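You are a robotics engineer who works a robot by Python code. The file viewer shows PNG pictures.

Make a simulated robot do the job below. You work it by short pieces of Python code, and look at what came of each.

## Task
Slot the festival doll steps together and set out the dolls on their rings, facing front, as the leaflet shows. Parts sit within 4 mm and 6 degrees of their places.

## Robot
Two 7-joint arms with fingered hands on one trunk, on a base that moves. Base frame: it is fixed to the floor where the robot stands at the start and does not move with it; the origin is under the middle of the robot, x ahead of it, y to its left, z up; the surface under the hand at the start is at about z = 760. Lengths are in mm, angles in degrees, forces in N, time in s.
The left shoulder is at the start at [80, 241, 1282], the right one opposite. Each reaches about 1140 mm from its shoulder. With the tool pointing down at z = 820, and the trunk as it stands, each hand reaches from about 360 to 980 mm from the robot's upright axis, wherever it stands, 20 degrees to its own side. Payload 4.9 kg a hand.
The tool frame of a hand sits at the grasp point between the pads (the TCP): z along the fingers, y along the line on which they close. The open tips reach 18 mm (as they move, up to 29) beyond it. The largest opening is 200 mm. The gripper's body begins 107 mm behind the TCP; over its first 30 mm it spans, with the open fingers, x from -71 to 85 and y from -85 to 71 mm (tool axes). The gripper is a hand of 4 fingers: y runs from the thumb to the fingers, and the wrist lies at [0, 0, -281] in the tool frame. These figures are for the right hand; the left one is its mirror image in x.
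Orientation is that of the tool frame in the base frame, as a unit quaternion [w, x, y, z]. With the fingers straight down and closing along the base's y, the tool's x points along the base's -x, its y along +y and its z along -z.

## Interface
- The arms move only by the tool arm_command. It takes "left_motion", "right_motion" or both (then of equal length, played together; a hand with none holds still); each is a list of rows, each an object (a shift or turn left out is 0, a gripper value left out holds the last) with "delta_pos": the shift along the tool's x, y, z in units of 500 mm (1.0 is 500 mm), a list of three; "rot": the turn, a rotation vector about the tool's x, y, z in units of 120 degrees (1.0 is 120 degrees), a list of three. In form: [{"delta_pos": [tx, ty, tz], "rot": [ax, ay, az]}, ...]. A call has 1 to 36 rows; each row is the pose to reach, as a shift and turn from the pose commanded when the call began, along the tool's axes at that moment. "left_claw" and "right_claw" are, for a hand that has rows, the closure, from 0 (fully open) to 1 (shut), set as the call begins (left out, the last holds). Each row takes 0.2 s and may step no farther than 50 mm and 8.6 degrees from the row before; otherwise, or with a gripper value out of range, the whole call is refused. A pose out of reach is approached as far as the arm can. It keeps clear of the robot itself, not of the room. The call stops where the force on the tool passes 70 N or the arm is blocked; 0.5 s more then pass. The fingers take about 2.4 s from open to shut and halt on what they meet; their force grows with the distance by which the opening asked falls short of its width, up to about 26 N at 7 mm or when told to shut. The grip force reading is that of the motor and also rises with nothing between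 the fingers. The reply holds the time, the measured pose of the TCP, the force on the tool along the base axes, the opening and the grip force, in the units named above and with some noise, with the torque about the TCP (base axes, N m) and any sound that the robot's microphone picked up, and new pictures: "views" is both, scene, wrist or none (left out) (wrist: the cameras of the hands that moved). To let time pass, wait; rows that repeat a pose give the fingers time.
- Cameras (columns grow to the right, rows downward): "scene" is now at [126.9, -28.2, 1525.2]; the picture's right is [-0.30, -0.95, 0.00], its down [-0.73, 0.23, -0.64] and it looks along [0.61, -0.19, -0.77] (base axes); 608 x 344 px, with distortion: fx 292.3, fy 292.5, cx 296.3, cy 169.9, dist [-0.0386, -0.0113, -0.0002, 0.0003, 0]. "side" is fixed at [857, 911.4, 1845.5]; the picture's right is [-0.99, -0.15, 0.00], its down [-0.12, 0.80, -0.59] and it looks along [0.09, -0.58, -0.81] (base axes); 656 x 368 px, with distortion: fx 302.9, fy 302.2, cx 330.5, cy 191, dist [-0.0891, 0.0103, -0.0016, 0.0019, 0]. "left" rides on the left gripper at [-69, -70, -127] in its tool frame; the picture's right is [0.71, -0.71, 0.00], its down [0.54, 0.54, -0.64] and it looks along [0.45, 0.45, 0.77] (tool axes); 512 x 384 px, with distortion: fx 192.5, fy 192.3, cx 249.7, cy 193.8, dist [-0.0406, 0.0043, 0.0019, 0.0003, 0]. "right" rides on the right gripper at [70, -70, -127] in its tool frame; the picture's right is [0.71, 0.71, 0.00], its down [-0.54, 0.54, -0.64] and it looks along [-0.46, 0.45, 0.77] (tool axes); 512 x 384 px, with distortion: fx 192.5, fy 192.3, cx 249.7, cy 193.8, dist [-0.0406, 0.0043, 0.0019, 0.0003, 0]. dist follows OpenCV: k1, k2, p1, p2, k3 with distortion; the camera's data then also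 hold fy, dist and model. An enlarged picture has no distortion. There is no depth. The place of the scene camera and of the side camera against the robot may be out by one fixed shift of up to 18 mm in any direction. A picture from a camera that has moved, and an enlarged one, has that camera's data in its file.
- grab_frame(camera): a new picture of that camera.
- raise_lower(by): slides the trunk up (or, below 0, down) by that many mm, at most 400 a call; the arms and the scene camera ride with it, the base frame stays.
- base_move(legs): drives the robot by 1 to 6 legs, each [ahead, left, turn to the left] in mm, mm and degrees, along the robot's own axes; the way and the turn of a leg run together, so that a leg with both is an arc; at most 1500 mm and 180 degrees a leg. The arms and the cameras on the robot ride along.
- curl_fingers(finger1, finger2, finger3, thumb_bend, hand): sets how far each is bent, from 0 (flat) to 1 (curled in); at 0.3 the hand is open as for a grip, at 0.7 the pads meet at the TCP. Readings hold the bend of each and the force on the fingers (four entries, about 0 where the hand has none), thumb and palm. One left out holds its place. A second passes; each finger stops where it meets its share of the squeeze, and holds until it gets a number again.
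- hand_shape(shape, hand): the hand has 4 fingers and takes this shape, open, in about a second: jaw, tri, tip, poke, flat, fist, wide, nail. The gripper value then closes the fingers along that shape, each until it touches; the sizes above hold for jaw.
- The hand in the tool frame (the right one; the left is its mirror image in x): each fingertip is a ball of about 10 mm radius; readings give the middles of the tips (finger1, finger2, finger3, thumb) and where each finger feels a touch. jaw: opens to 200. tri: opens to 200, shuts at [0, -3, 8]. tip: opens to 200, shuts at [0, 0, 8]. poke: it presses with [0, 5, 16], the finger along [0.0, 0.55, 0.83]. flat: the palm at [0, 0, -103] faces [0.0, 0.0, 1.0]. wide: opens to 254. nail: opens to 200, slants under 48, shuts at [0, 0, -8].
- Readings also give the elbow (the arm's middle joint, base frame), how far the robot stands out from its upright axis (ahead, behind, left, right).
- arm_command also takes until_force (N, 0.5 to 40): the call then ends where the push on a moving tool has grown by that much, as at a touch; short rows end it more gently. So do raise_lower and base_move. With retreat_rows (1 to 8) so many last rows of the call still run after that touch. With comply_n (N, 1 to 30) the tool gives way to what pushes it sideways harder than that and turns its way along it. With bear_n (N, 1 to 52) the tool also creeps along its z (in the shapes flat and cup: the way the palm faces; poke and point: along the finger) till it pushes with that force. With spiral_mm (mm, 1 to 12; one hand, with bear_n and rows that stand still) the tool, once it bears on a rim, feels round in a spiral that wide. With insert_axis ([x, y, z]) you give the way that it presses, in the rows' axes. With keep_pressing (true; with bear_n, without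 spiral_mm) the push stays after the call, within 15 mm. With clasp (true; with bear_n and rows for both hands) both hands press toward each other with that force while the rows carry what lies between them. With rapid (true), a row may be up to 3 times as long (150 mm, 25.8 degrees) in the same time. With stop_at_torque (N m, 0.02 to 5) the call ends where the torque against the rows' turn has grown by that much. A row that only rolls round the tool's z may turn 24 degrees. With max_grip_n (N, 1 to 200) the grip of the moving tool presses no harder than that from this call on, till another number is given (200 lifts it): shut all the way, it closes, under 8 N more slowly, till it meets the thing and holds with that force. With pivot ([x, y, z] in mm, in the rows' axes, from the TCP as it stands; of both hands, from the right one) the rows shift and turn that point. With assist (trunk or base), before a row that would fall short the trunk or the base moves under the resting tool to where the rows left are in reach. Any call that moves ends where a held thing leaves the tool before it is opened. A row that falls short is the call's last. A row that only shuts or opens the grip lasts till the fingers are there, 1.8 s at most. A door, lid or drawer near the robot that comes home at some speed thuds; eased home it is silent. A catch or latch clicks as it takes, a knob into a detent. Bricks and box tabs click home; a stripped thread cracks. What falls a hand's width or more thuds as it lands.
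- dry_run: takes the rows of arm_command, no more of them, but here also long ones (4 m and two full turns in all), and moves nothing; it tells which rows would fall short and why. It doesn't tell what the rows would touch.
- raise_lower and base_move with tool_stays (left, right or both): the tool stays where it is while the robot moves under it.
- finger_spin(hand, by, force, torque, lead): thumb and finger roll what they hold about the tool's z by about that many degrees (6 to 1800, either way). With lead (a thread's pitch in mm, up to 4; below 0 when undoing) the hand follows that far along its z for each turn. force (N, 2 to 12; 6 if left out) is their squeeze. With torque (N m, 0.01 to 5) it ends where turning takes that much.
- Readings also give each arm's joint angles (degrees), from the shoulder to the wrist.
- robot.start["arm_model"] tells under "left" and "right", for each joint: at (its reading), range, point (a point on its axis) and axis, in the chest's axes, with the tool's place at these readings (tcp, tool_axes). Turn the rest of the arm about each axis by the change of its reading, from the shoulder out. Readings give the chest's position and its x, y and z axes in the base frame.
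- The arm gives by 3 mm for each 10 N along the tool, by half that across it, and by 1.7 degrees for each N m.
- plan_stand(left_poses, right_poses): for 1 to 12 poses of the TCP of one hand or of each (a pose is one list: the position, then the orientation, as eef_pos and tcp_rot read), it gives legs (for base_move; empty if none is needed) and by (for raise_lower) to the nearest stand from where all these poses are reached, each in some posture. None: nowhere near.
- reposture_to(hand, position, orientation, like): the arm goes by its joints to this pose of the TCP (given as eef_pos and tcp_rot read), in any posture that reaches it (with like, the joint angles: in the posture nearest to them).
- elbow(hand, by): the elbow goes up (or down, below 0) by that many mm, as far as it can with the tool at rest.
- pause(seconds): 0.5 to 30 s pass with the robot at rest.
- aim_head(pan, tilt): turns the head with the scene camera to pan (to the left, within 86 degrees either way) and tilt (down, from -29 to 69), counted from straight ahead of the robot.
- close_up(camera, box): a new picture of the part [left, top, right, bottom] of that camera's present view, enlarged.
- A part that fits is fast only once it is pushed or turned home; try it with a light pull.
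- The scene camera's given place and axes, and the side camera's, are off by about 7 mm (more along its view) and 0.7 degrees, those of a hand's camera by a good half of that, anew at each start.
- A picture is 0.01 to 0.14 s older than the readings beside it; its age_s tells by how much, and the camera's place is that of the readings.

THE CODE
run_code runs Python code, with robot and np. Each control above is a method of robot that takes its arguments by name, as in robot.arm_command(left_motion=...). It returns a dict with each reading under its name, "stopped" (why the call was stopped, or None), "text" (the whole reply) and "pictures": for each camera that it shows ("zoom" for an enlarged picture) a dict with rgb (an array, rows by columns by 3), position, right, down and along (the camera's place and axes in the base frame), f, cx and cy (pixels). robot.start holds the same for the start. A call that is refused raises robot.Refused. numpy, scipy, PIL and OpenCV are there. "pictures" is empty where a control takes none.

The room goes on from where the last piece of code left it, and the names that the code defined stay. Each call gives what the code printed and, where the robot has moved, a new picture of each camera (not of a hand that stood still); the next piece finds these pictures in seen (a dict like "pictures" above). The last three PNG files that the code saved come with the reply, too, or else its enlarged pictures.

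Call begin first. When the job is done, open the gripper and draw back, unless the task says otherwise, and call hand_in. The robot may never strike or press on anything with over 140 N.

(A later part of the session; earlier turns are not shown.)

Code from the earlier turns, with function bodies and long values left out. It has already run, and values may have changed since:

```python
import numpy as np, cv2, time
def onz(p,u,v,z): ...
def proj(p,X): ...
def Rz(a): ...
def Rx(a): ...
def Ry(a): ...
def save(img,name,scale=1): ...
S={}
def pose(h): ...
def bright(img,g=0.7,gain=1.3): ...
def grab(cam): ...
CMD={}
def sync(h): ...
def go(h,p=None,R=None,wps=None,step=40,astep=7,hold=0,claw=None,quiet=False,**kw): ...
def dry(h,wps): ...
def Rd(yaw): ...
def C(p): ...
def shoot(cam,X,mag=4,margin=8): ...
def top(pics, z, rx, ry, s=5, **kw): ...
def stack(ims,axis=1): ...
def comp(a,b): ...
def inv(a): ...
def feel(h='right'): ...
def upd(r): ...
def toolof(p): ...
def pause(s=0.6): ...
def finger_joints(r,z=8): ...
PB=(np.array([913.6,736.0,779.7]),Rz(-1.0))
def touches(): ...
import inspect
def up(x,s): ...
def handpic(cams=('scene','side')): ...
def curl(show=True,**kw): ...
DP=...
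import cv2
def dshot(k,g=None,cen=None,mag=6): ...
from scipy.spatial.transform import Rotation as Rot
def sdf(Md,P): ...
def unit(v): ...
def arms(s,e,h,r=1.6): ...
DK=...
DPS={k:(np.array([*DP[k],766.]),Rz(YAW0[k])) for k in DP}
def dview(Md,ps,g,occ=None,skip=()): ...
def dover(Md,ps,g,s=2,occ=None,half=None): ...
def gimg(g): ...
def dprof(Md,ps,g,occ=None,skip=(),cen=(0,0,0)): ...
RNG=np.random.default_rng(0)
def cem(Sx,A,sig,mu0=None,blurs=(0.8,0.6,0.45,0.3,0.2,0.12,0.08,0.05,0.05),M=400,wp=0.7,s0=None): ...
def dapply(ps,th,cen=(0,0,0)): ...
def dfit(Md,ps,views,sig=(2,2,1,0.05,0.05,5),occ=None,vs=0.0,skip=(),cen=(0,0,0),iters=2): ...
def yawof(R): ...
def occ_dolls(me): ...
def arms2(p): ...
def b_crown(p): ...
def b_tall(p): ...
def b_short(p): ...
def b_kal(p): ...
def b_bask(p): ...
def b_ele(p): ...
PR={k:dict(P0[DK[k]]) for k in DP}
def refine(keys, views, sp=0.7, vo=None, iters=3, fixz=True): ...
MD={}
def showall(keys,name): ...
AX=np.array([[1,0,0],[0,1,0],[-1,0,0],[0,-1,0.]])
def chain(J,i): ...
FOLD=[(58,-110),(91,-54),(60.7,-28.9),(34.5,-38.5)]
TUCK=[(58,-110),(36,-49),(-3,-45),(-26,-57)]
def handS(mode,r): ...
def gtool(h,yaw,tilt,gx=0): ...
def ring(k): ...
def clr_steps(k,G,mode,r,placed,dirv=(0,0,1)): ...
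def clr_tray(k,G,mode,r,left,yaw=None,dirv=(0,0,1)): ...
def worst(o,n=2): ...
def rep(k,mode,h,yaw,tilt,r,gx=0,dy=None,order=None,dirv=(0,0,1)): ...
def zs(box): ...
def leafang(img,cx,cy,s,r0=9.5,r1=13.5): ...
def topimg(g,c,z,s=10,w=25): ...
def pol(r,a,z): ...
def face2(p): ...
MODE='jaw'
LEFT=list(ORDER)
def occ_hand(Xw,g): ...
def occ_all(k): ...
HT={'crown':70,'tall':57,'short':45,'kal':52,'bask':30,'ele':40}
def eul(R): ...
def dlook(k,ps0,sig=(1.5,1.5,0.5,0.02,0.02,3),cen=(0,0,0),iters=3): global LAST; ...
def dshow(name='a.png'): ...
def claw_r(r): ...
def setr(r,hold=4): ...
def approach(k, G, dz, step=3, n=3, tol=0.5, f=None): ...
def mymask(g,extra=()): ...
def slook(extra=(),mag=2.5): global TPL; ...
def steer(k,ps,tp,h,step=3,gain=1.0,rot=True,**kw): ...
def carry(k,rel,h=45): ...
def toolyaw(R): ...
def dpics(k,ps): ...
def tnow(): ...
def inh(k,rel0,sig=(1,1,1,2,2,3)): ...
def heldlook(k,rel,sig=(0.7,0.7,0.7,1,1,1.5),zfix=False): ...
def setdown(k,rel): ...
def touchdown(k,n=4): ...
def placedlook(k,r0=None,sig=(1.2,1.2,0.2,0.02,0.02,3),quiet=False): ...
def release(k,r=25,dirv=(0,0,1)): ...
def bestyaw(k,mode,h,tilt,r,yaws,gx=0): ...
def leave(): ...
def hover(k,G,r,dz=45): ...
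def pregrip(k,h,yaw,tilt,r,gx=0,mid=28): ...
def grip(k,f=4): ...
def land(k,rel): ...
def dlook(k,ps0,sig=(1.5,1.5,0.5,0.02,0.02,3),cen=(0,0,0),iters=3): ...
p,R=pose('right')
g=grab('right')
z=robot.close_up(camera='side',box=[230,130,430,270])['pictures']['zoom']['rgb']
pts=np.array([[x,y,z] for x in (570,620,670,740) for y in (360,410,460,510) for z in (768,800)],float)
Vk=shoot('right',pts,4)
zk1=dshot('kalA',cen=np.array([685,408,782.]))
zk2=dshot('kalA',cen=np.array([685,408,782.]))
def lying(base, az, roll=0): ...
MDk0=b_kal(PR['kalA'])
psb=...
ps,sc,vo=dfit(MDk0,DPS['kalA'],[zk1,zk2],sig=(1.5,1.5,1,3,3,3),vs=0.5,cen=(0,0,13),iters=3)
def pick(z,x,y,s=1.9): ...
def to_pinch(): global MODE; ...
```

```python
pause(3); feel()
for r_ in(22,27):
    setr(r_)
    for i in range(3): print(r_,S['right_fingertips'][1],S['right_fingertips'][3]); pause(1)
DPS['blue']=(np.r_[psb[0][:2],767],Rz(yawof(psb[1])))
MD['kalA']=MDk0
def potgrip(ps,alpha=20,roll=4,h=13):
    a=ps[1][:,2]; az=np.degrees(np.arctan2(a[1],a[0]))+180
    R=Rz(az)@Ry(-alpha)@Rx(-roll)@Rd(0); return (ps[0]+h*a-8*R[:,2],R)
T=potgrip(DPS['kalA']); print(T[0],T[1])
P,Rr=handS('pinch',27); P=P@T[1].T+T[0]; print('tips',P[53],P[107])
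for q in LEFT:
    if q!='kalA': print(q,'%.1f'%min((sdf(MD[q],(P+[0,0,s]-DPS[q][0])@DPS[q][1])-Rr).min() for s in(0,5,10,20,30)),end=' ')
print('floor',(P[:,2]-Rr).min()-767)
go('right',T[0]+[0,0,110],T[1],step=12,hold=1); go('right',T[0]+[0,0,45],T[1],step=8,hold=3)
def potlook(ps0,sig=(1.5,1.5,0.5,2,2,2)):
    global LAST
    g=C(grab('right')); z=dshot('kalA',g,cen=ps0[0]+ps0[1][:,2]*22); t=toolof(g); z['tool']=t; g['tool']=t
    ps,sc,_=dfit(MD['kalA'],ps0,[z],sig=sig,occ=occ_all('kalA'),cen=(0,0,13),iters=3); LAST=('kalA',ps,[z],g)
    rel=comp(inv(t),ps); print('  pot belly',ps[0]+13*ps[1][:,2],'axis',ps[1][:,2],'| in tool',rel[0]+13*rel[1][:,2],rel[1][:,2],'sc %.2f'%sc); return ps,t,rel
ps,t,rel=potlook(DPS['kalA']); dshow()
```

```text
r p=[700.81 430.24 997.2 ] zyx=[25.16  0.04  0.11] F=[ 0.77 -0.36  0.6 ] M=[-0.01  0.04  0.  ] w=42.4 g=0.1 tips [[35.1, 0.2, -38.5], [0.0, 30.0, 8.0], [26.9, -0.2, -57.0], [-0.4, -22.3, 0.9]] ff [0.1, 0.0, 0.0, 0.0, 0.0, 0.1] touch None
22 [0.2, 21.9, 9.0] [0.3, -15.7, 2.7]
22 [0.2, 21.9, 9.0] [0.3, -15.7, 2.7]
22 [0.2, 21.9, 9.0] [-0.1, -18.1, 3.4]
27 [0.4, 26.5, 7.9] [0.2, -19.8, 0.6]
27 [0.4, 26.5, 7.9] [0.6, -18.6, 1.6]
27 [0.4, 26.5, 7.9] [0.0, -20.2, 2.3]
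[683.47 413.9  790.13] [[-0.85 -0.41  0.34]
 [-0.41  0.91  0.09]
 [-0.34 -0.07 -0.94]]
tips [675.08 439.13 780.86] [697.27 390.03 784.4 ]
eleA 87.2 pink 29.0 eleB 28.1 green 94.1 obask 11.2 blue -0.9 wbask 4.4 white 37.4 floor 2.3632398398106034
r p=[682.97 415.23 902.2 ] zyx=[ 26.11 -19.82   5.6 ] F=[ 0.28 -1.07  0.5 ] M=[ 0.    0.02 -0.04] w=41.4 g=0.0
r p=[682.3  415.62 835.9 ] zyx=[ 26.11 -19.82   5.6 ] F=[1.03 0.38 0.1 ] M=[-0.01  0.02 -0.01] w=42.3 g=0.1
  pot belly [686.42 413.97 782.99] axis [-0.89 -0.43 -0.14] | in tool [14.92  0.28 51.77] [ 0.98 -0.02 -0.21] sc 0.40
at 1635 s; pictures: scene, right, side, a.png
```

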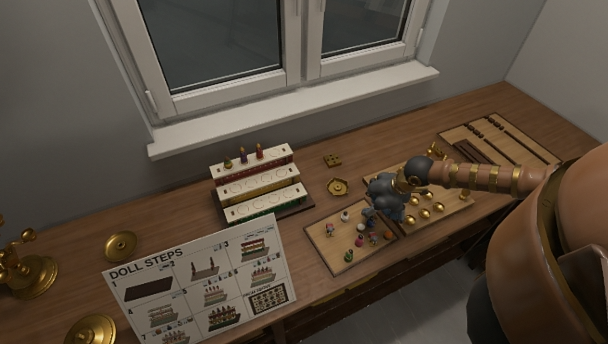

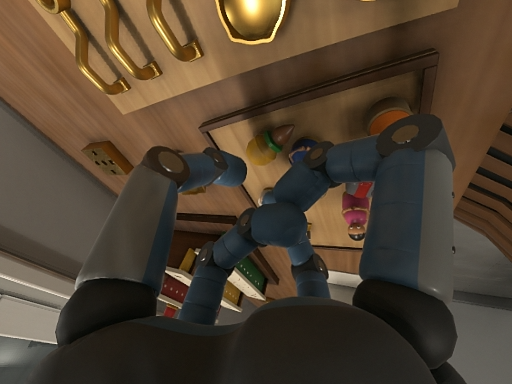

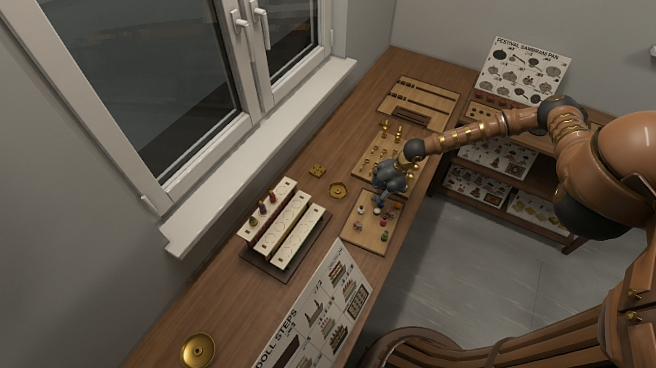

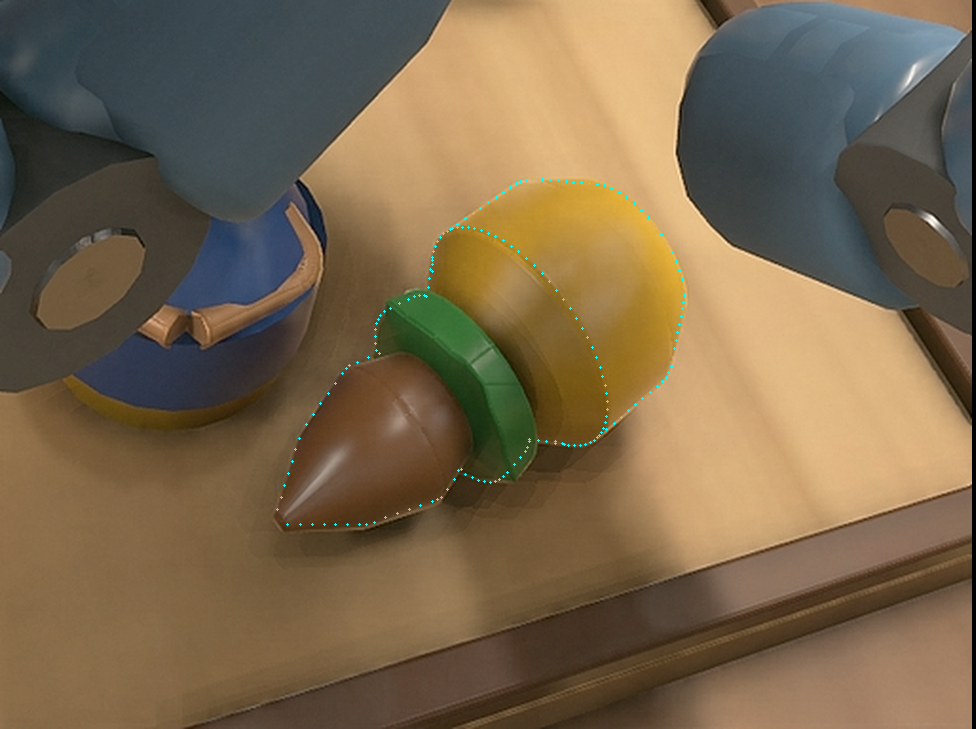

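```python
go('right',T[0]+[0,0,130],T[1],step=12,hold=1)
def tp2(): return S['right_fingertips'][1],S['right_fingertips'][3],S['right_bend']
for b in(0.55,0.55,0.6,0.632):
    curl(show=False,finger2=b,thumb_bend=b)
    for i in range(4): pause(1.5); print(b,tp2())
for al,h in((20,13),(12,13),(12,11.5),(8,12),(20,11)):
    T_=potgrip(DPS['kalA'],al,4,h); P,Rr=handS('pinch',26.5); P=P@T_[1].T+T_[0]
    print(al,h,[(q,round(min((sdf(MD[q],(P+[0,0,s]-DPS[q][0])@DPS[q][1])-Rr).min() for s in(0,5,10,20,30)),1)) for q in('blue','wbask','obask')])
```

```text
r p=[683.77 414.78 920.9 ] zyx=[ 26.11 -19.82   5.6 ] F=[-0.4  -0.36 -0.3 ] M=[0.01 0.03 0.  ] w=41.9 g=0.0
0.55 ([0.4, 44.4, 8.0], [-0.2, -43.8, 6.0], [0.75, 0.56, 1.0, 0.55])
0.55 ([-0.3, 46.7, 7.9], [-0.2, -43.8, 6.0], [0.75, 0.55, 1.0, 0.55])
0.55 ([-0.3, 46.7, 7.9], [-0.2, -43.8, 6.0], [0.75, 0.55, 1.0, 0.55])
0.55 ([-0.3, 46.7, 7.9], [-0.2, -43.8, 6.0], [0.75, 0.55, 1.0, 0.55])
0.55 ([-0.3, 46.7, 7.9], [-0.2, -43.8, 6.0], [0.75, 0.55, 1.0, 0.55])
0.55 ([-0.3, 46.7, 7.9], [-0.2, -43.8, 6.0], [0.75, 0.55, 1.0, 0.55])
0.55 ([-0.3, 46.7, 7.9], [-0.2, -43.8, 6.0], [0.75, 0.55, 1.0, 0.55])
0.55 ([-0.3, 46.7, 7.9], [-0.2, -43.8, 6.0], [0.75, 0.55, 1.0, 0.55])
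0.6 ([-0.2, 34.7, 7.9], [-0.1, -30.1, 4.2], [0.75, 0.6, 1.0, 0.6])
0.6 ([-0.2, 34.7, 7.9], [-0.1, -30.1, 4.2], [0.75, 0.6, 1.0, 0.6])
0.6 ([-0.2, 34.7, 7.9], [-0.1, -30.1, 4.2], [0.75, 0.6, 1.0, 0.6])
0.6 ([-0.2, 34.7, 7.9], [-0.1, -30.1, 4.2], [0.75, 0.6, 1.0, 0.6])
0.632 ([0.1, 27.3, 9.0], [0.8, -20.1, 2.4], [0.75, 0.63, 1.0, 0.64])
0.632 ([0.1, 27.3, 9.0], [0.8, -20.1, 2.4], [0.75, 0.63, 1.0, 0.64])
0.632 ([0.1, 27.3, 9.0], [-0.9, -19.6, 0.2], [0.75, 0.63, 1.0, 0.63])
0.632 ([0.1, 27.3, 9.0], [-0.9, -19.6, 0.2], [0.75, 0.63, 1.0, 0.63])
20 13 [('blue', np.float64(-0.9)), ('wbask', np.float64(4.7)), ('obask', np.float64(11.2))]
12 13 [('blue', np.float64(0.0)), ('wbask', np.float64(5.7)), ('obask', np.float64(20.3))]
12 11.5 [('blue', np.float64(1.5)), ('wbask', np.float64(6.2)), ('obask', np.float64(21.0))]
8 12 [('blue', np.float64(1.4)), ('wbask', np.float64(6.4)), ('obask', np.float64(25.5))]
20 11 [('blue', np.float64(1.1)), ('wbask', np.float64(5.1)), ('obask', np.float64(11.8))]
at 1667 s; pictures: scene, right, side
```

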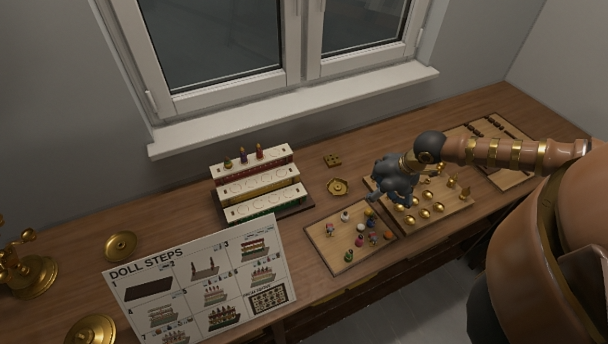

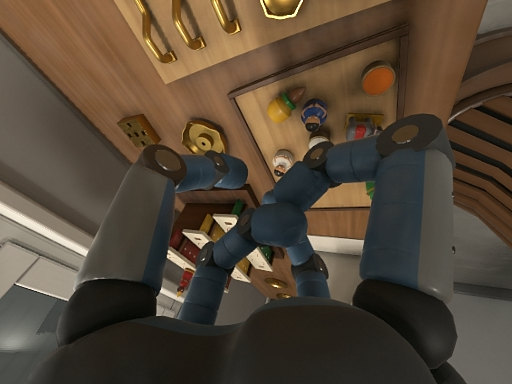

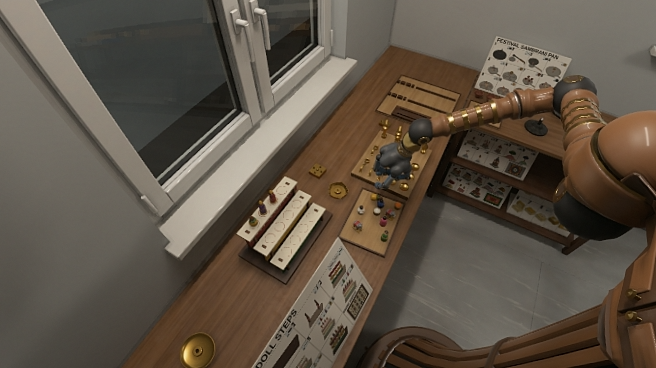

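```python
def setr(r,hold=4):
    if MODE=='jaw': return go('right',claw=claw_r(r),hold=hold,quiet=True)
    curl(show=False,finger2=0.3+(110-r)/250,thumb_bend=float(np.interp(-r,[-43.8,-30.1,-20],[0.55,0.6,0.632]))); pause(2)
PZ=5.3
def potgrip(ps,alpha=20,roll=-2,h=13):
    a=ps[1][:,2]; az=np.degrees(np.arctan2(a[1],a[0]))+180
    R=Rz(az)@Ry(-alpha)@Rx(-roll)@Rd(0); return (ps[0]+h*a-PZ*R[:,2],R)
def occ_hand(Xw,g):
    T=np.array(S['right_fingertips'],float); Z=[]
    for i in range(4):
        if MODE=='pinch' and i in(0,2): Z.append(chain(FOLD if i==0 else TUCK,i))
        else:
            J=[np.array(j,float) for j in finger_joints(max(10,T[i]@AX[i]))]; dz=T[i][2]-8; J[3]=J[3]+[0,dz]; J[2]=J[2]+[-0.7*dz,0.5*dz]; Z.append(chain(J,i))
    p,R=g['tool']; P=np.concatenate([z[0] for z in Z])@R.T+p; Rr=np.concatenate([z[1] for z in Z])+0.3
    c=g['position']; v=Xw-c; L=np.linalg.norm(v,axis=1); v=v/L[:,None]; t=np.clip(v@(P-c).T,0,L[:,None]-2.0)
    return (np.linalg.norm(c+t[...,None]*v[:,None]-P,axis=-1)<Rr).any(1)
setr(27); print(tp2())
def potapproach(al,h,dz,step,n=2,tol=0.7,f=None):
    for it in range(n+1):
        ps,t,rel=potlook(DPS['kalA'],sig=(1.2,1.2,0.4,1,1,1)); W=potgrip(ps,al,-2,h); e=W[0]+[0,0,dz]-t[0]; print('    err',e)
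        if it==n or np.abs(e).max()<tol: break
        p,R=CMD['right']; r=go('right',p+e*(1 if np.linalg.norm(e)>2 else 0.8),R,step=step,quiet=True,**(dict(until_force=f) if f else dict(hold=2))); pause(0.5)
        if r['stopped']: feel(); return False
    return True
T=potgrip(DPS['kalA'],15,-2,11)
go('right',T[0]+[0,0,50],T[1],step=10,hold=3)
ok=potapproach(15,11,30,4,n=2,tol=1.2) and potapproach(15,11,14,2,n=2,tol=1,f=3.5)
feel(); dshow()
```

```text
([0.1, 27.3, 9.0], [-0.8, -22.4, 0.5], [0.75, 0.63, 1.0, 0.61])
r p=[686.11 415.95 839.4 ] zyx=[ 26.73 -12.45   8.66] F=[ 0.52 -0.56 -0.4 ] M=[-0.04 -0.01  0.  ] w=42.6 g=0.1
  pot belly [686.78 414.39 782.79] axis [-0.89 -0.43 -0.17] | in tool [13.67 -4.82 54.  ] [ 1.   -0.   -0.09] sc 0.40
    err [  2.56  -1.98 -20.38]
  pot belly [686.8  415.21 782.92] axis [-0.89 -0.42 -0.18] | in tool [10.2  -1.79 34.05] [ 1.    0.   -0.08] sc 0.34
    err [-0.14 -0.73 -0.11]
  pot belly [686.78 415.2  782.94] axis [-0.89 -0.42 -0.18] | in tool [10.21 -1.79 34.03] [ 1.    0.   -0.08] sc 0.34
    err [ -0.16  -0.74 -16.08]
  pot belly [687.63 414.52 783.02] axis [-0.89 -0.42 -0.18] | in tool [ 4.16  0.87 19.14] [ 1.    0.   -0.08] sc 0.32
    err [ 0.72  1.97 -0.04]
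  pot belly [687.17 413.13 782.77] axis [-0.89 -0.42 -0.18] | in tool [ 6.69 -1.83 18.44] [ 1.    0.01 -0.08] sc 0.34
    err [-0.43 -1.65 -0.12]
r p=[688.48 416.17 802.9 ] zyx=[ 26.73 -12.45   8.66] F=[-0.35 -1.09 -0.7 ] M=[0.03 0.01 0.02] w=43.0 g=0.0 tips [[35.1, 0.2, -38.5], [0.1, 27.3, 9.0], [26.9, -0.2, -57.0], [0.0, -24.3, 0.7]] ff [0.0, 0.1, 0.0, 0.0, 0.1, 0.1] touch None
at 1680 s; pictures: scene, right, side, a.png
```

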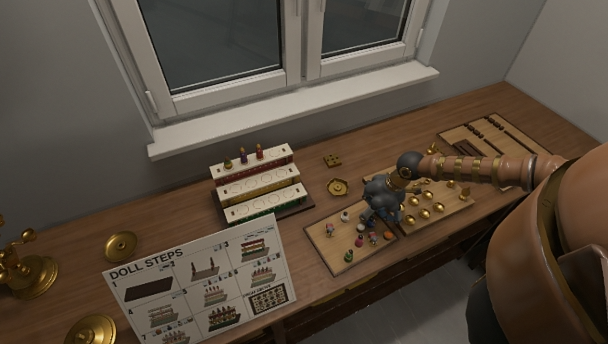

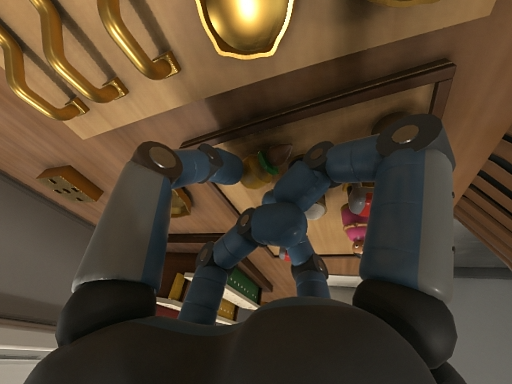

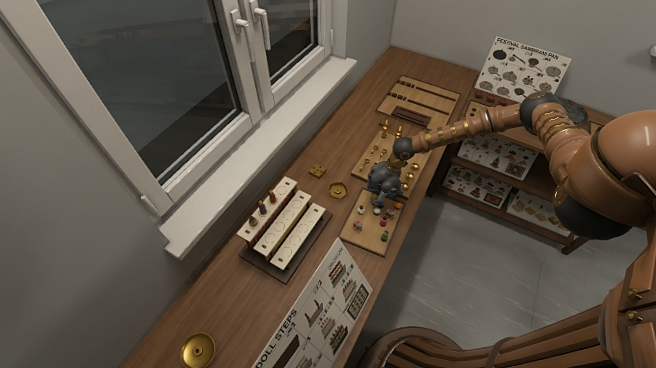

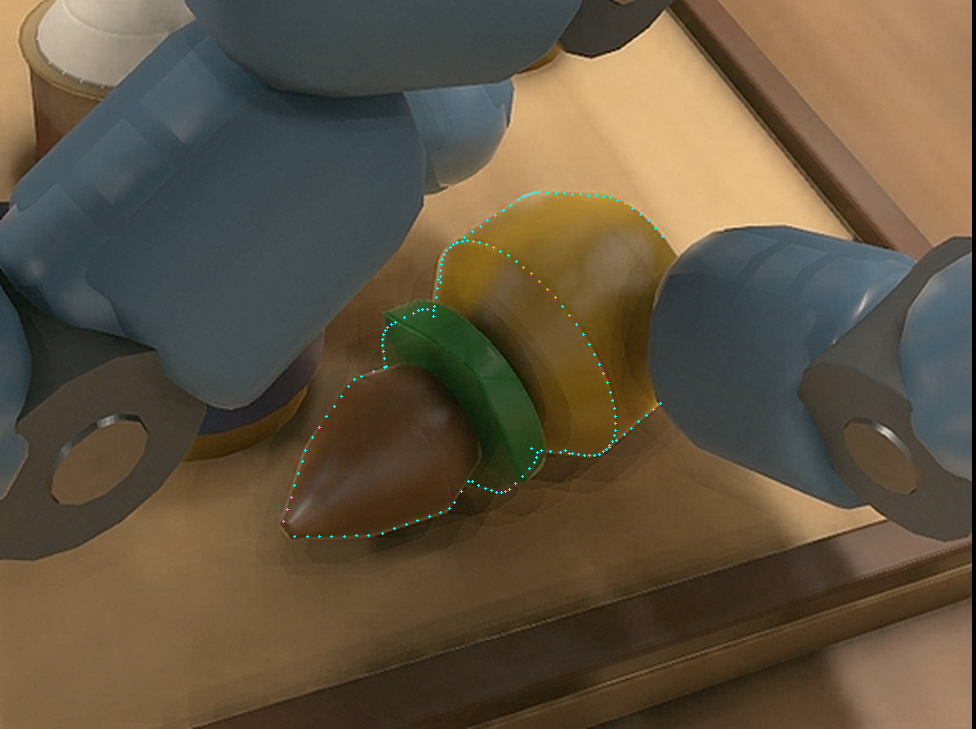

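```python
go('right',CMD['right'][0]+[0,0,25],step=3,quiet=True); go('right',CMD['right'][0]+[0,0,60],step=10,quiet=True)
for b3 in(0.92,0.86):
    curl(show=False,finger3=b3); pause(5)
    for b in(0.58,0.632):
        curl(show=False,finger2=b,thumb_bend=b)
        for i in range(2): pause(2.5); print(b3,b,tp2(),S['right_fingertips'][2])
upd(robot.aim_head(pan=-35,tilt=45)); save(handpic(),'a.png')
```

```text
0.92 0.58 ([-0.1, 41.9, 8.4], [0.4, -33.2, 0.1], [0.75, 0.57, 0.97, 0.58]) [23.8, 0.0, -52.3]
0.92 0.58 ([-0.1, 41.9, 8.4], [-0.9, -32.6, -0.6], [0.75, 0.57, 0.97, 0.57]) [23.8, 0.0, -52.3]
0.92 0.632 ([-0.4, 27.2, 7.6], [0.9, -18.8, 0.6], [0.75, 0.63, 0.97, 0.63]) [23.8, 0.0, -52.3]
0.92 0.632 ([-0.4, 27.2, 7.6], [0.9, -18.8, 0.6], [0.75, 0.63, 0.97, 0.63]) [23.8, 0.0, -52.3]
0.86 0.58 ([0.2, 42.4, 7.8], [0.8, -33.1, -0.1], [0.74, 0.57, 0.96, 0.57]) [21.9, -0.1, -48.9]
0.86 0.58 ([0.2, 42.4, 7.8], [0.5, -32.1, -0.9], [0.74, 0.57, 0.96, 0.57]) [21.9, -0.1, -48.9]
0.86 0.632 ([0.1, 26.9, 7.7], [-0.9, -20.1, 1.3], [0.74, 0.63, 0.96, 0.63]) [21.9, -0.1, -48.9]
0.86 0.632 ([0.1, 26.9, 7.7], [-0.4, -18.8, 0.2], [0.74, 0.63, 0.96, 0.63]) [21.9, -0.1, -48.9]
at 1723 s; pictures: scene, right, side, a.png
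```

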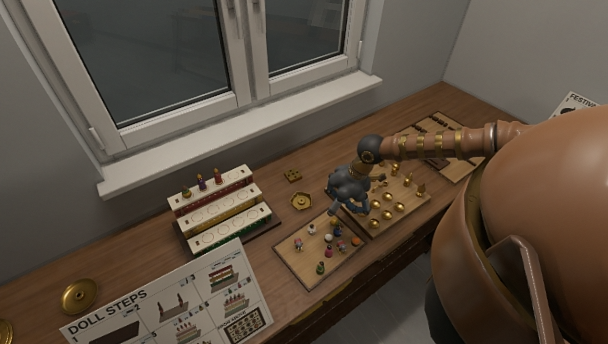

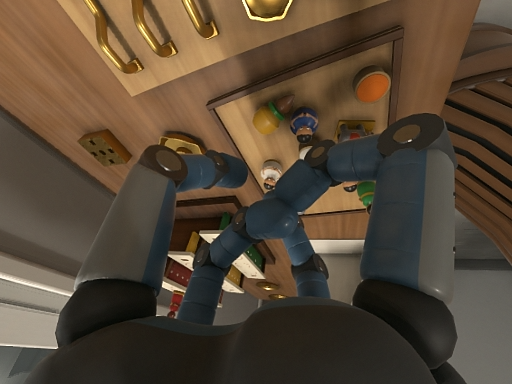

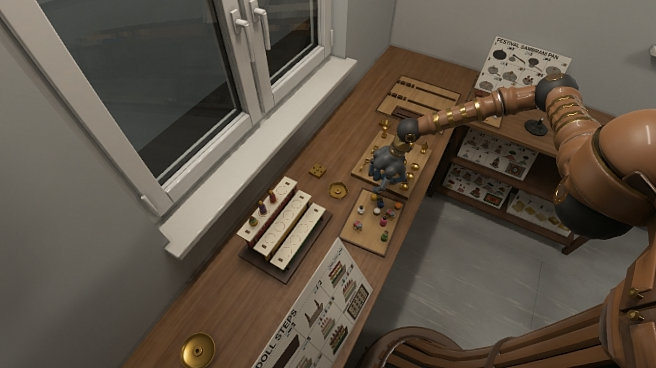

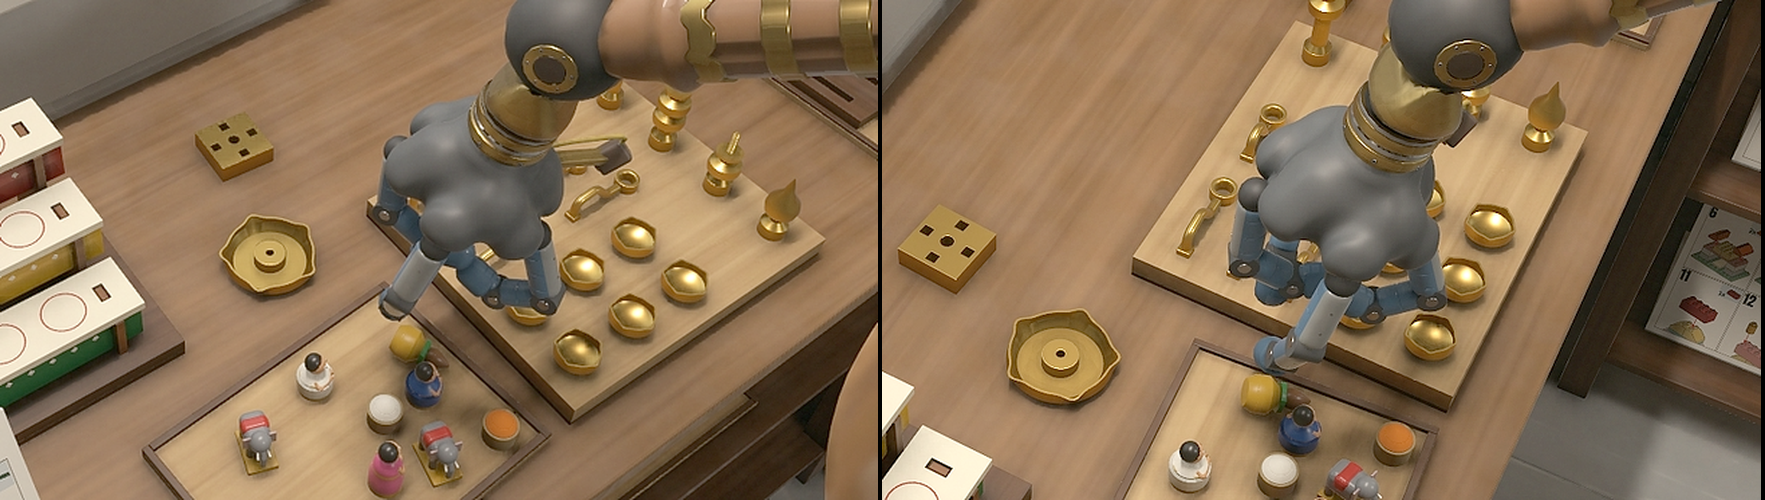

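```python
curl(show=False,finger3=1.0); pause(4); print(S['right_fingertips'],S['right_bend'],S['right_finger forces'],touches())
go('right',[680,470,1000],Rd(25),step=12,quiet=True)
upd(robot.hand_shape(shape='tip',hand='right')); pause(3); print('tip',S['right_fingertips'],S['right_bend'],S['right_finger forces'])
curl(show=False,finger2=0.6,thumb_bend=0.6)
for i in range(4): pause(2.5); print(S['right_fingertips'],S['right_bend'])
curl(show=False,finger3=1.0)
for i in range(12): pause(3); print(S['right_fingertips'],S['right_bend'])
```

```text
[[34.8, 0.5, -38.5], [0.1, 26.9, 7.7], [26.8, 0.0, -56.7], [-0.1, -19.7, 1.0]] [0.75, 0.63, 1.0, 0.63] [0.1, 0.1, 0.0, 0.0, 0.1, 0.1] []
tip [[146.4, 0.3, -13.8], [-0.5, 108.2, 8.2], [-146.7, 0.2, -12.4], [0.4, -110.3, 8.6]] [0.0, 0.3, 0.0, 0.29] [0.0, 0.0, 0.0, 0.0, 0.0, 0.0]
[[146.4, 0.3, -13.8], [0.0, 47.2, 13.8], [-146.7, 0.2, -12.4], [-0.8, -35.0, 7.8]] [0.0, 0.54, 0.0, 0.6]
[[146.4, 0.3, -13.8], [-0.4, 35.4, 7.8], [-146.7, 0.2, -12.4], [-0.8, -35.0, 7.8]] [0.0, 0.6, 0.0, 0.6]
[[146.4, 0.3, -13.8], [-0.4, 35.4, 7.8], [-146.7, 0.2, -12.4], [-0.8, -35.0, 7.8]] [0.0, 0.6, 0.0, 0.6]
[[146.4, 0.3, -13.8], [-0.4, 35.4, 7.8], [-146.7, 0.2, -12.4], [-0.8, -35.0, 7.8]] [0.0, 0.6, 0.0, 0.6]
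[[146.4, 0.3, -13.8], [-0.4, 35.4, 7.8], [-78.0, 1.0, 18.5], [-0.8, -35.0, 7.8]] [0.0, 0.6, 0.41, 0.6]
[[146.4, 0.3, -13.8], [-0.4, 35.4, 7.8], [-25.4, 0.7, 10.8], [-0.8, -35.0, 7.8]] [0.0, 0.6, 0.63, 0.6]
[[146.4, 0.3, -13.8], [-0.4, 35.4, 7.8], [16.7, 0.0, -18.4], [-0.8, -35.0, 7.8]] [0.0, 0.6, 0.84, 0.6]
[[146.4, 0.3, -13.8], [-0.4, 35.4, 7.8], [26.2, -0.2, -43.8], [-0.8, -35.0, 7.8]] [0.0, 0.6, 0.95, 0.6]
[[146.4, 0.3, -13.8], [-0.4, 35.4, 7.8], [26.0, -0.2, -57.5], [-0.8, -35.0, 7.8]] [0.0, 0.6, 1.0, 0.6]
[[146.4, 0.3, -13.8], [-0.4, 35.4, 7.8], [26.0, -0.2, -57.5], [-0.8, -35.0, 7.8]] [0.0, 0.6, 1.0, 0.6]
[[146.4, 0.3, -13.8], [-0.4, 35.4, 7.8], [26.0, -0.2, -57.5], [-0.8, -35.0, 7.8]] [0.0, 0.6, 1.0, 0.6]
[[146.4, 0.3, -13.8], [-0.4, 35.4, 7.8], [26.0, -0.2, -57.5], [-0.8, -35.0, 7.8]] [0.0, 0.6, 1.0, 0.6]
[[146.4, 0.3, -13.8], [-0.4, 35.4, 7.8], [26.0, -0.2, -57.5], [-0.8, -35.0, 7.8]] [0.0, 0.6, 1.0, 0.6]
[[146.4, 0.3, -13.8], [-0.4, 35.4, 7.8], [26.0, -0.2, -57.5], [-0.8, -35.0, 7.8]] [0.0, 0.6, 1.0, 0.6]
[[146.4, 0.3, -13.8], [-0.4, 35.4, 7.8], [26.0, -0.2, -57.5], [-0.8, -35.0, 7.8]] [0.0, 0.6, 1.0, 0.6]
[[146.4, 0.3, -13.8], [-0.4, 35.4, 7.8], [26.0, -0.2, -57.5], [-0.8, -35.0, 7.8]] [0.0, 0.6, 1.0, 0.6]
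at 1783 s; pictures: scene, right, side
```

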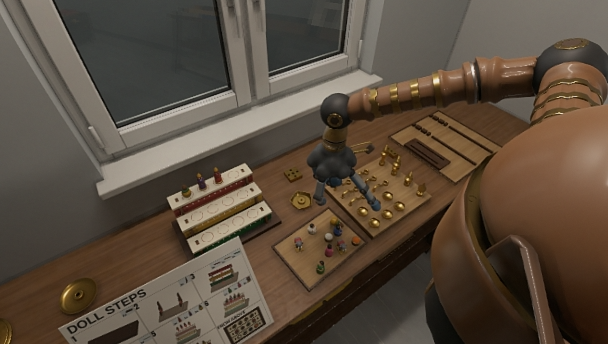

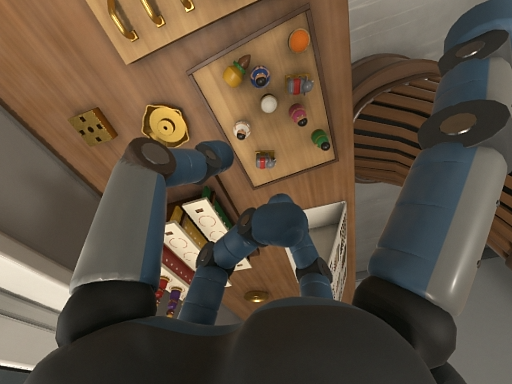

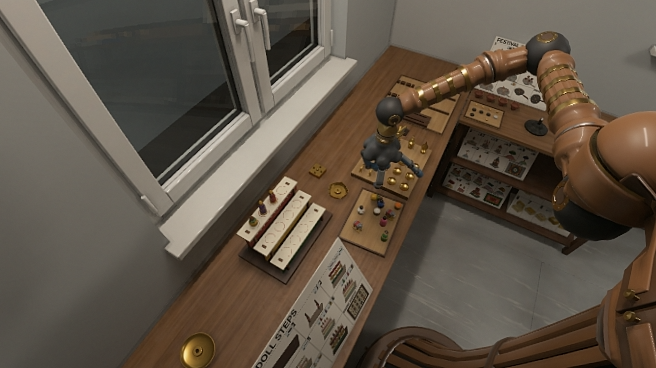

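```python
FOLD=[(58,-110),(101,-61),(127,-33),(146.4,-13.8)]; PZ=8.0
def setr(r,hold=4):
    if MODE=='jaw': return go('right',claw=claw_r(r),hold=hold,quiet=True)
    b=0.3+(110-r)/250; curl(show=False,finger2=b,thumb_bend=b); pause(2)
setr(27); print(tp2())
pts=np.array([[x,y,770] for x in (500,560,620,700) for y in (280,340,400,460)],float)
Vq=shoot('right',pts,3); save(top(Vq,780,(480,740),(270,480),s=4),'a.png')
for al,ro,h in((0,4,12.5),(0,4,13.5),(3,4,12.5)):
    T_=potgrip(DPS['kalA'],al,ro,h); P,Rr=handS('pinch',26.5); P=P@T_[1].T+T_[0]
    print(al,h,[(q,round(float(min((sdf(MD[q],(P+[0,0,s]-DPS[q][0])@DPS[q][1])-Rr).min() for s in(0,5,10,20,30))),1)) for q in('blue','wbask','obask','eleB')],'f1 tip',P[26],'tips',P[53],P[107])
T0=potgrip(DPS['kalA'],0,4,13); relp=comp(inv(T0),DPS['kalA'])
a_t=relp[1][:,2]; print('pot axis in tool',a_t)
Rf=np.array([[0,1,0],[0,0,1],[1,0,0.]])   # tool x up, tool y back, tool z to the left
def upright(R,a_t):
    a=R@a_t; v=np.cross(a,[0,0,1]); return Rot.from_rotvec(unit(v)*np.arccos(a[2])).as_matrix()@R
Rf=upright(Rf,a_t); print(Rf)
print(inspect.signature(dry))
pf=PB[0]+PB[1]@np.array([62,-128,143.])-Rf@relp[0]; print(pf)
sync('right'); r=dry('right',wps=[([720,440,1000],Rd(-90)),([800,480,1010],Rx(45)@Rd(-90)),([900,540,1000],Rf),(pf+[0,0,30],Rf),(pf,Rf)]) if 'wps' in inspect.signature(dry).parameters else None
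print(r if not isinstance(r,dict) else r['text'])
```

```text
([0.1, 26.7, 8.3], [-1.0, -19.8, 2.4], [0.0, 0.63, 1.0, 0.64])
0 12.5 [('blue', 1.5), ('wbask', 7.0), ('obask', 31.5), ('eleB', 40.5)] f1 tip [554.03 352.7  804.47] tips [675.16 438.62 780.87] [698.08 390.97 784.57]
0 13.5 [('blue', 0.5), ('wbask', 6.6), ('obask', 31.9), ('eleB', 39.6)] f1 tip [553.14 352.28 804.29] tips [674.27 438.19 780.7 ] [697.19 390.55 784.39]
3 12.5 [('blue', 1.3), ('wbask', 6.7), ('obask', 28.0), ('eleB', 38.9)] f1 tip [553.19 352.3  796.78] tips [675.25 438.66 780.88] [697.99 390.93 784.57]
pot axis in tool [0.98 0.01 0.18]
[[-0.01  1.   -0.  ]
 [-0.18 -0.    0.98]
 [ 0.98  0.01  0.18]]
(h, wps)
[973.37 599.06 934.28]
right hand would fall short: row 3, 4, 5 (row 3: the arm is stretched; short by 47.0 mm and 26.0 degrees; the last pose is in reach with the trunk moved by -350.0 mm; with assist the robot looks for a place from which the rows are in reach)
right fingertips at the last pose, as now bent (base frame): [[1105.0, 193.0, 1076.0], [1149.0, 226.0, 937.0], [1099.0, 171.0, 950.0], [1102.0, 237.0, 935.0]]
at 1787 s; pictures: scene, right, side, a.png
```

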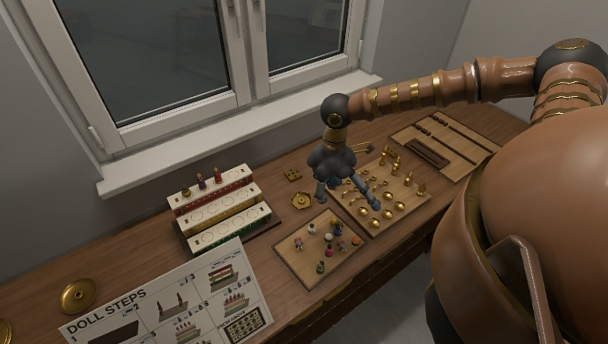

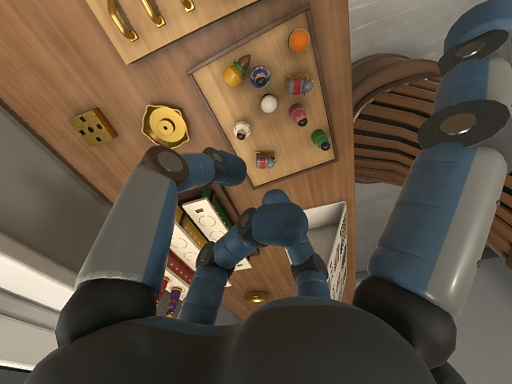

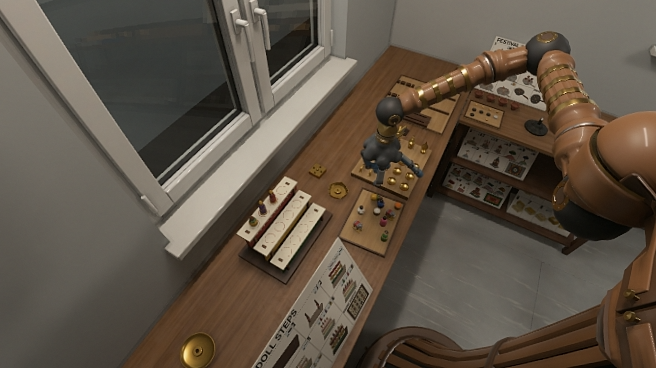

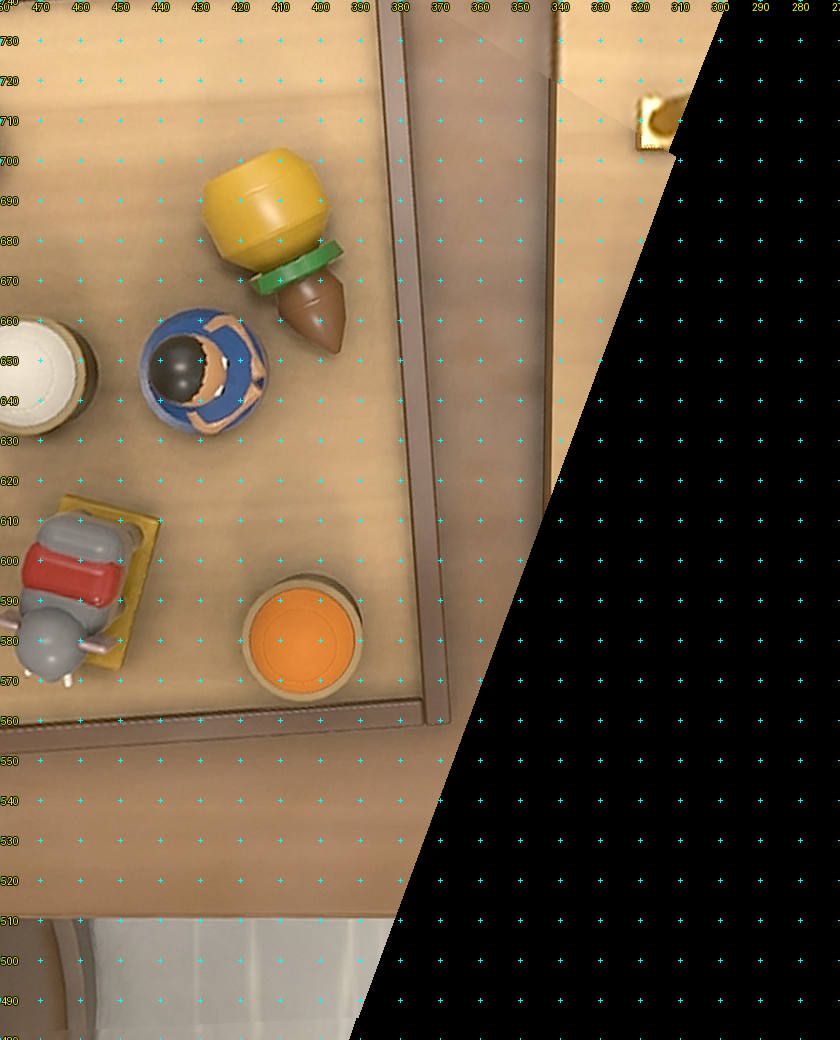

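```python
go('right',[680,470,1020],Rd(-20),step=12,quiet=True)
curl(show=False,finger2=0.45,thumb_bend=0.45); pause(4)
curl(show=False,finger3=0.55); pause(14); print(S['right_fingertips'],S['right_bend'])
curl(show=False,finger1=0.55,thumb_bend=0.0)
for i in range(4): pause(3); print(S['right_fingertips'],S['right_bend'])
curl(show=False,finger2=1.0)
for i in range(4): pause(4); print(S['right_fingertips'],S['right_bend'])
for b in(0.6,0.632,0.655,0.62):
    curl(show=False,finger1=b,finger3=b); pause(3); print(b,S['right_fingertips'],S['right_bend'])
```

```text
[[146.4, 0.3, -13.8], [-0.2, 71.5, 8.5], [-47.1, 0.0, 8.1], [0.0, -71.9, 8.6]] [0.0, 0.45, 0.55, 0.44]
[[76.2, -0.8, 15.6], [-0.2, 71.5, 8.5], [-47.1, 0.0, 8.1], [0.1, -123.5, -2.9]] [0.42, 0.45, 0.55, 0.36]
[[66.6, -0.4, 16.0], [-0.2, 71.5, 8.5], [-47.1, 0.0, 8.1], [-0.3, -134.4, -7.0]] [0.46, 0.45, 0.55, 0.33]
[[66.6, -0.4, 16.0], [-0.2, 71.5, 8.5], [-47.1, 0.0, 8.1], [0.3, -152.1, -19.9]] [0.46, 0.45, 0.55, 0.13]
[[66.6, -0.4, 16.0], [-0.2, 71.5, 8.5], [-47.1, 0.0, 8.1], [0.3, -152.1, -19.9]] [0.46, 0.45, 0.55, 0.09]
[[66.6, -0.4, 16.0], [0.7, 0.2, -25.1], [-47.1, 0.0, 8.1], [0.3, -152.1, -19.9]] [0.46, 0.82, 0.55, 0.1]
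[[66.6, -0.4, 16.0], [-0.1, -26.1, -56.4], [-47.1, 0.0, 8.1], [0.3, -152.1, -19.9]] [0.46, 1.0, 0.55, 0.1]
[[66.6, -0.4, 16.0], [-0.1, -26.1, -56.4], [-47.1, 0.0, 8.1], [0.3, -152.1, -19.9]] [0.46, 1.0, 0.55, 0.1]
[[66.6, -0.4, 16.0], [-0.1, -26.1, -56.4], [-47.1, 0.0, 8.1], [0.3, -152.1, -19.9]] [0.46, 1.0, 0.55, 0.1]
0.6 [[34.6, -0.3, 8.0], [-0.1, -26.1, -56.4], [-35.1, 0.4, 8.6], [0.3, -152.1, -19.9]] [0.6, 1.0, 0.6, 0.1]
0.632 [[28.7, 0.1, 8.0], [-0.1, -26.1, -56.4], [-26.3, 0.5, 8.2], [0.3, -152.1, -19.9]] [0.63, 1.0, 0.63, 0.1]
0.655 [[22.9, 0.2, 8.4], [-0.1, -26.1, -56.4], [-22.4, 0.1, 8.4], [0.3, -152.1, -19.9]] [0.65, 1.0, 0.65, 0.1]
0.62 [[30.0, 0.0, 8.7], [-0.1, -26.1, -56.4], [-28.8, -0.7, 8.3], [0.3, -152.1, -19.9]] [0.62, 1.0, 0.62, 0.1]
at 1857 s; pictures: scene, right, side
```

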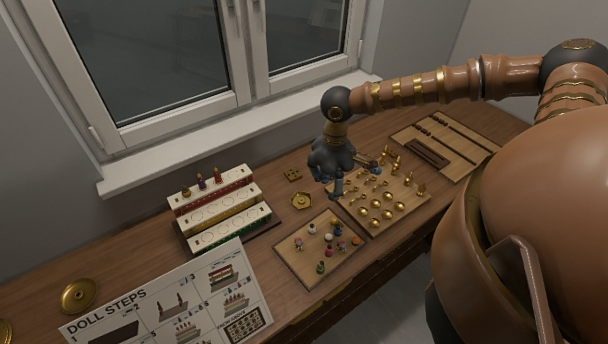

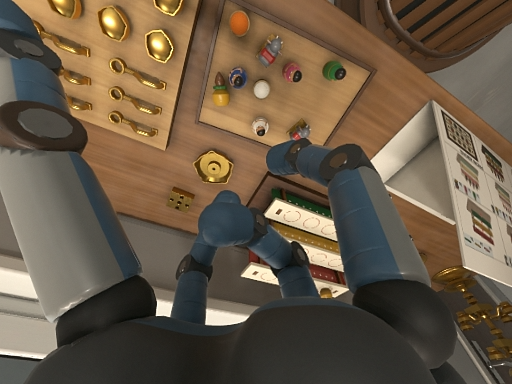

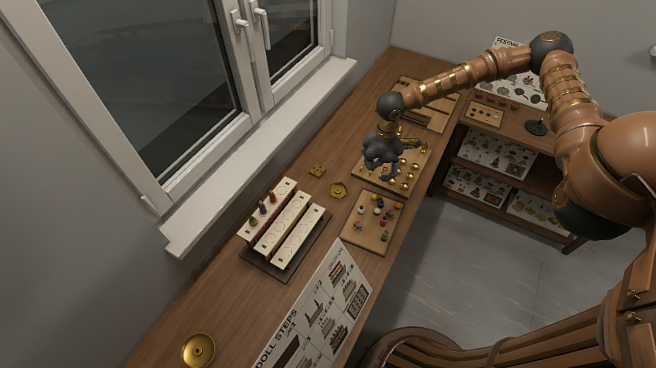

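```python
FOLD=[(58,-110),(104,-64),(132,-38),(152,-20)]
def fingerJ(i,T=None,r=None):
    if MODE=='pinch' and i in(1,3): return FOLD if i==3 else TUCK
    return finger_joints(max(10,T[i]@AX[i]) if r is None else r)
def handS(mode,r):
    Js=[finger_joints(r)]*4 if mode=='jaw' else [finger_joints(r),TUCK,finger_joints(r),FOLD]
    Z=[chain(J,i) for i,J in enumerate(Js)]
    return np.concatenate([z[0] for z in Z]),np.concatenate([z[1] for z in Z])
def handnow():
    T=np.array(S['right_fingertips'],float); Z=[chain(fingerJ(i,T),i) for i in range(4)]
    return np.concatenate([z[0] for z in Z]),np.concatenate([z[1] for z in Z])
def occ_hand(Xw,g):
    P,Rr=handnow(); p,R=g['tool']; P=P@R.T+p; Rr=Rr+0.3
    c=g['position']; v=Xw-c; L=np.linalg.norm(v,axis=1); v=v/L[:,None]; t=np.clip(v@(P-c).T,0,L[:,None]-2.0)
    return (np.linalg.norm(c+t[...,None]*v[:,None]-P,axis=-1)<Rr).any(1)
def mymask(g,extra=()):
    m=np.zeros((384,512),np.uint8); p,R=toolof(g); P,Rr=handnow()
    for q,r in zip(P,Rr):
        sp=unit(RNG.normal(size=(40,3)))*(r+2)+q; X=sp@R.T+p; X=X[(X-g['position'])@g['along']>15]
        if len(X)>5: cv2.fillConvexPoly(m,cv2.convexHull(np.clip(proj(g,X),-500,1000).astype(np.int32)),1)
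    m[296:,30:490]=1
    for k,ps in extra:
        H=HT[DK[k]]+2; r=23 if DK[k]=='ele' else 16.5; X=np.array([pol(rr,a,z) for a in range(0,360,30) for rr,z in((r,0),(r,H*0.55),(r*0.65,H))])@ps[1].T+ps[0]
        if ((X-g['position'])@g['along']).min()>20: cv2.fillConvexPoly(m,cv2.convexHull(np.clip(proj(g,X),-500,1000).astype(np.int32)),1)
    return {'right':m>0}
def setr(r,hold=4):
    if MODE=='jaw': return go('right',claw=claw_r(r),hold=hold,quiet=True)
    b=0.3+(110-r)/250; curl(show=False,finger1=b,finger3=b); pause(2)
def potgrip(ps,alpha=5,roll=4,h=13):
    a=ps[1][:,2]; az=np.degrees(np.arctan2(a[1],a[0]))+180
    R=Rz(az)@Ry(-alpha)@Rx(-roll)@Rd(-90); return (ps[0]+h*a-8*R[:,2],R)
T0=potgrip(DPS['kalA']); relp=comp(inv(T0),DPS['kalA']); a_t=relp[1][:,2]
def Rfin(psi): return upright(Rz(psi-180)@Ry(90)@Rd(-90),a_t)
print(a_t,Rfin(50))
from scipy.spatial.transform import Slerp
def slerp(Ra,Rb,t): return Slerp([0,1],Rot.from_matrix([Ra,Rb]))(t).as_matrix()
sync('right')
for psi in(30,50,70):
    Rf=Rfin(psi); pf=PB[0]+PB[1]@np.array([52,-129,143.])-Rf@relp[0]; q0=np.array([700,450,1000.]); q1=np.array([860,560,1000.])
    for name,wps in (('geo',[(q0,T0[1])]+[(q0+(q1-q0)*t,slerp(T0[1],Rf,t)) for t in(.25,.5,.75,1)]),
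                     ('yaw+',[(q0,T0[1]),(q0,Rd(30)),(q0,Rd(90)),((q0+q1)/2,slerp(Rd(90),Rf,.5)),(q1,Rf)]),
                     ('yaw-',[(q0,T0[1]),(q0,Rd(-150)),((q0+q1)/2,slerp(Rd(-150),Rf,.5)),(q1,Rf)])):
        try:
            r=dry('right',wps+[(pf+[0,0,30],Rf),(pf,Rf)]); print(psi,name,(r['text'] if isinstance(r,dict) else str(r)).split('\n')[0][:260])
        except Exception as ex: print(psi,name,ex)
```

```text
[ 0.01 -1.    0.09] [[ 0.77  0.06  0.64]
 [-0.64  0.07  0.76]
 [ 0.01 -1.    0.09]]
30 geo every row is in reach
30 yaw+ every row is in reach
30 yaw- every row is in reach
50 geo every row is in reach
50 yaw+ every row is in reach
50 yaw- every row is in reach
70 geo right hand would fall short: row 6, 7 (row 6: the arm is stretched; short by 24.0 mm and 0.0 degrees; the last pose is in reach with the trunk moved by -200.0 mm; with assist the robot looks for a place from which the rows are in reach)
70 yaw+ right hand would fall short: row 4, 5, 6, 7 (row 4: joint 7 at its end (1 is at the shoulder); short by 41.0 mm and 28.0 degrees; the last pose is in reach with the trunk moved by -200.0 mm; with assist the robot looks for a place from which the rows are in re
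70 yaw- right hand would fall short: row 5, 6 (row 5: the arm is stretched; short by 25.0 mm and 0.0 degrees; the last pose is in reach with the trunk moved by -200.0 mm; with assist the robot looks for a place from which the rows are in reach)
at 1857 s; pictures: scene, side
```

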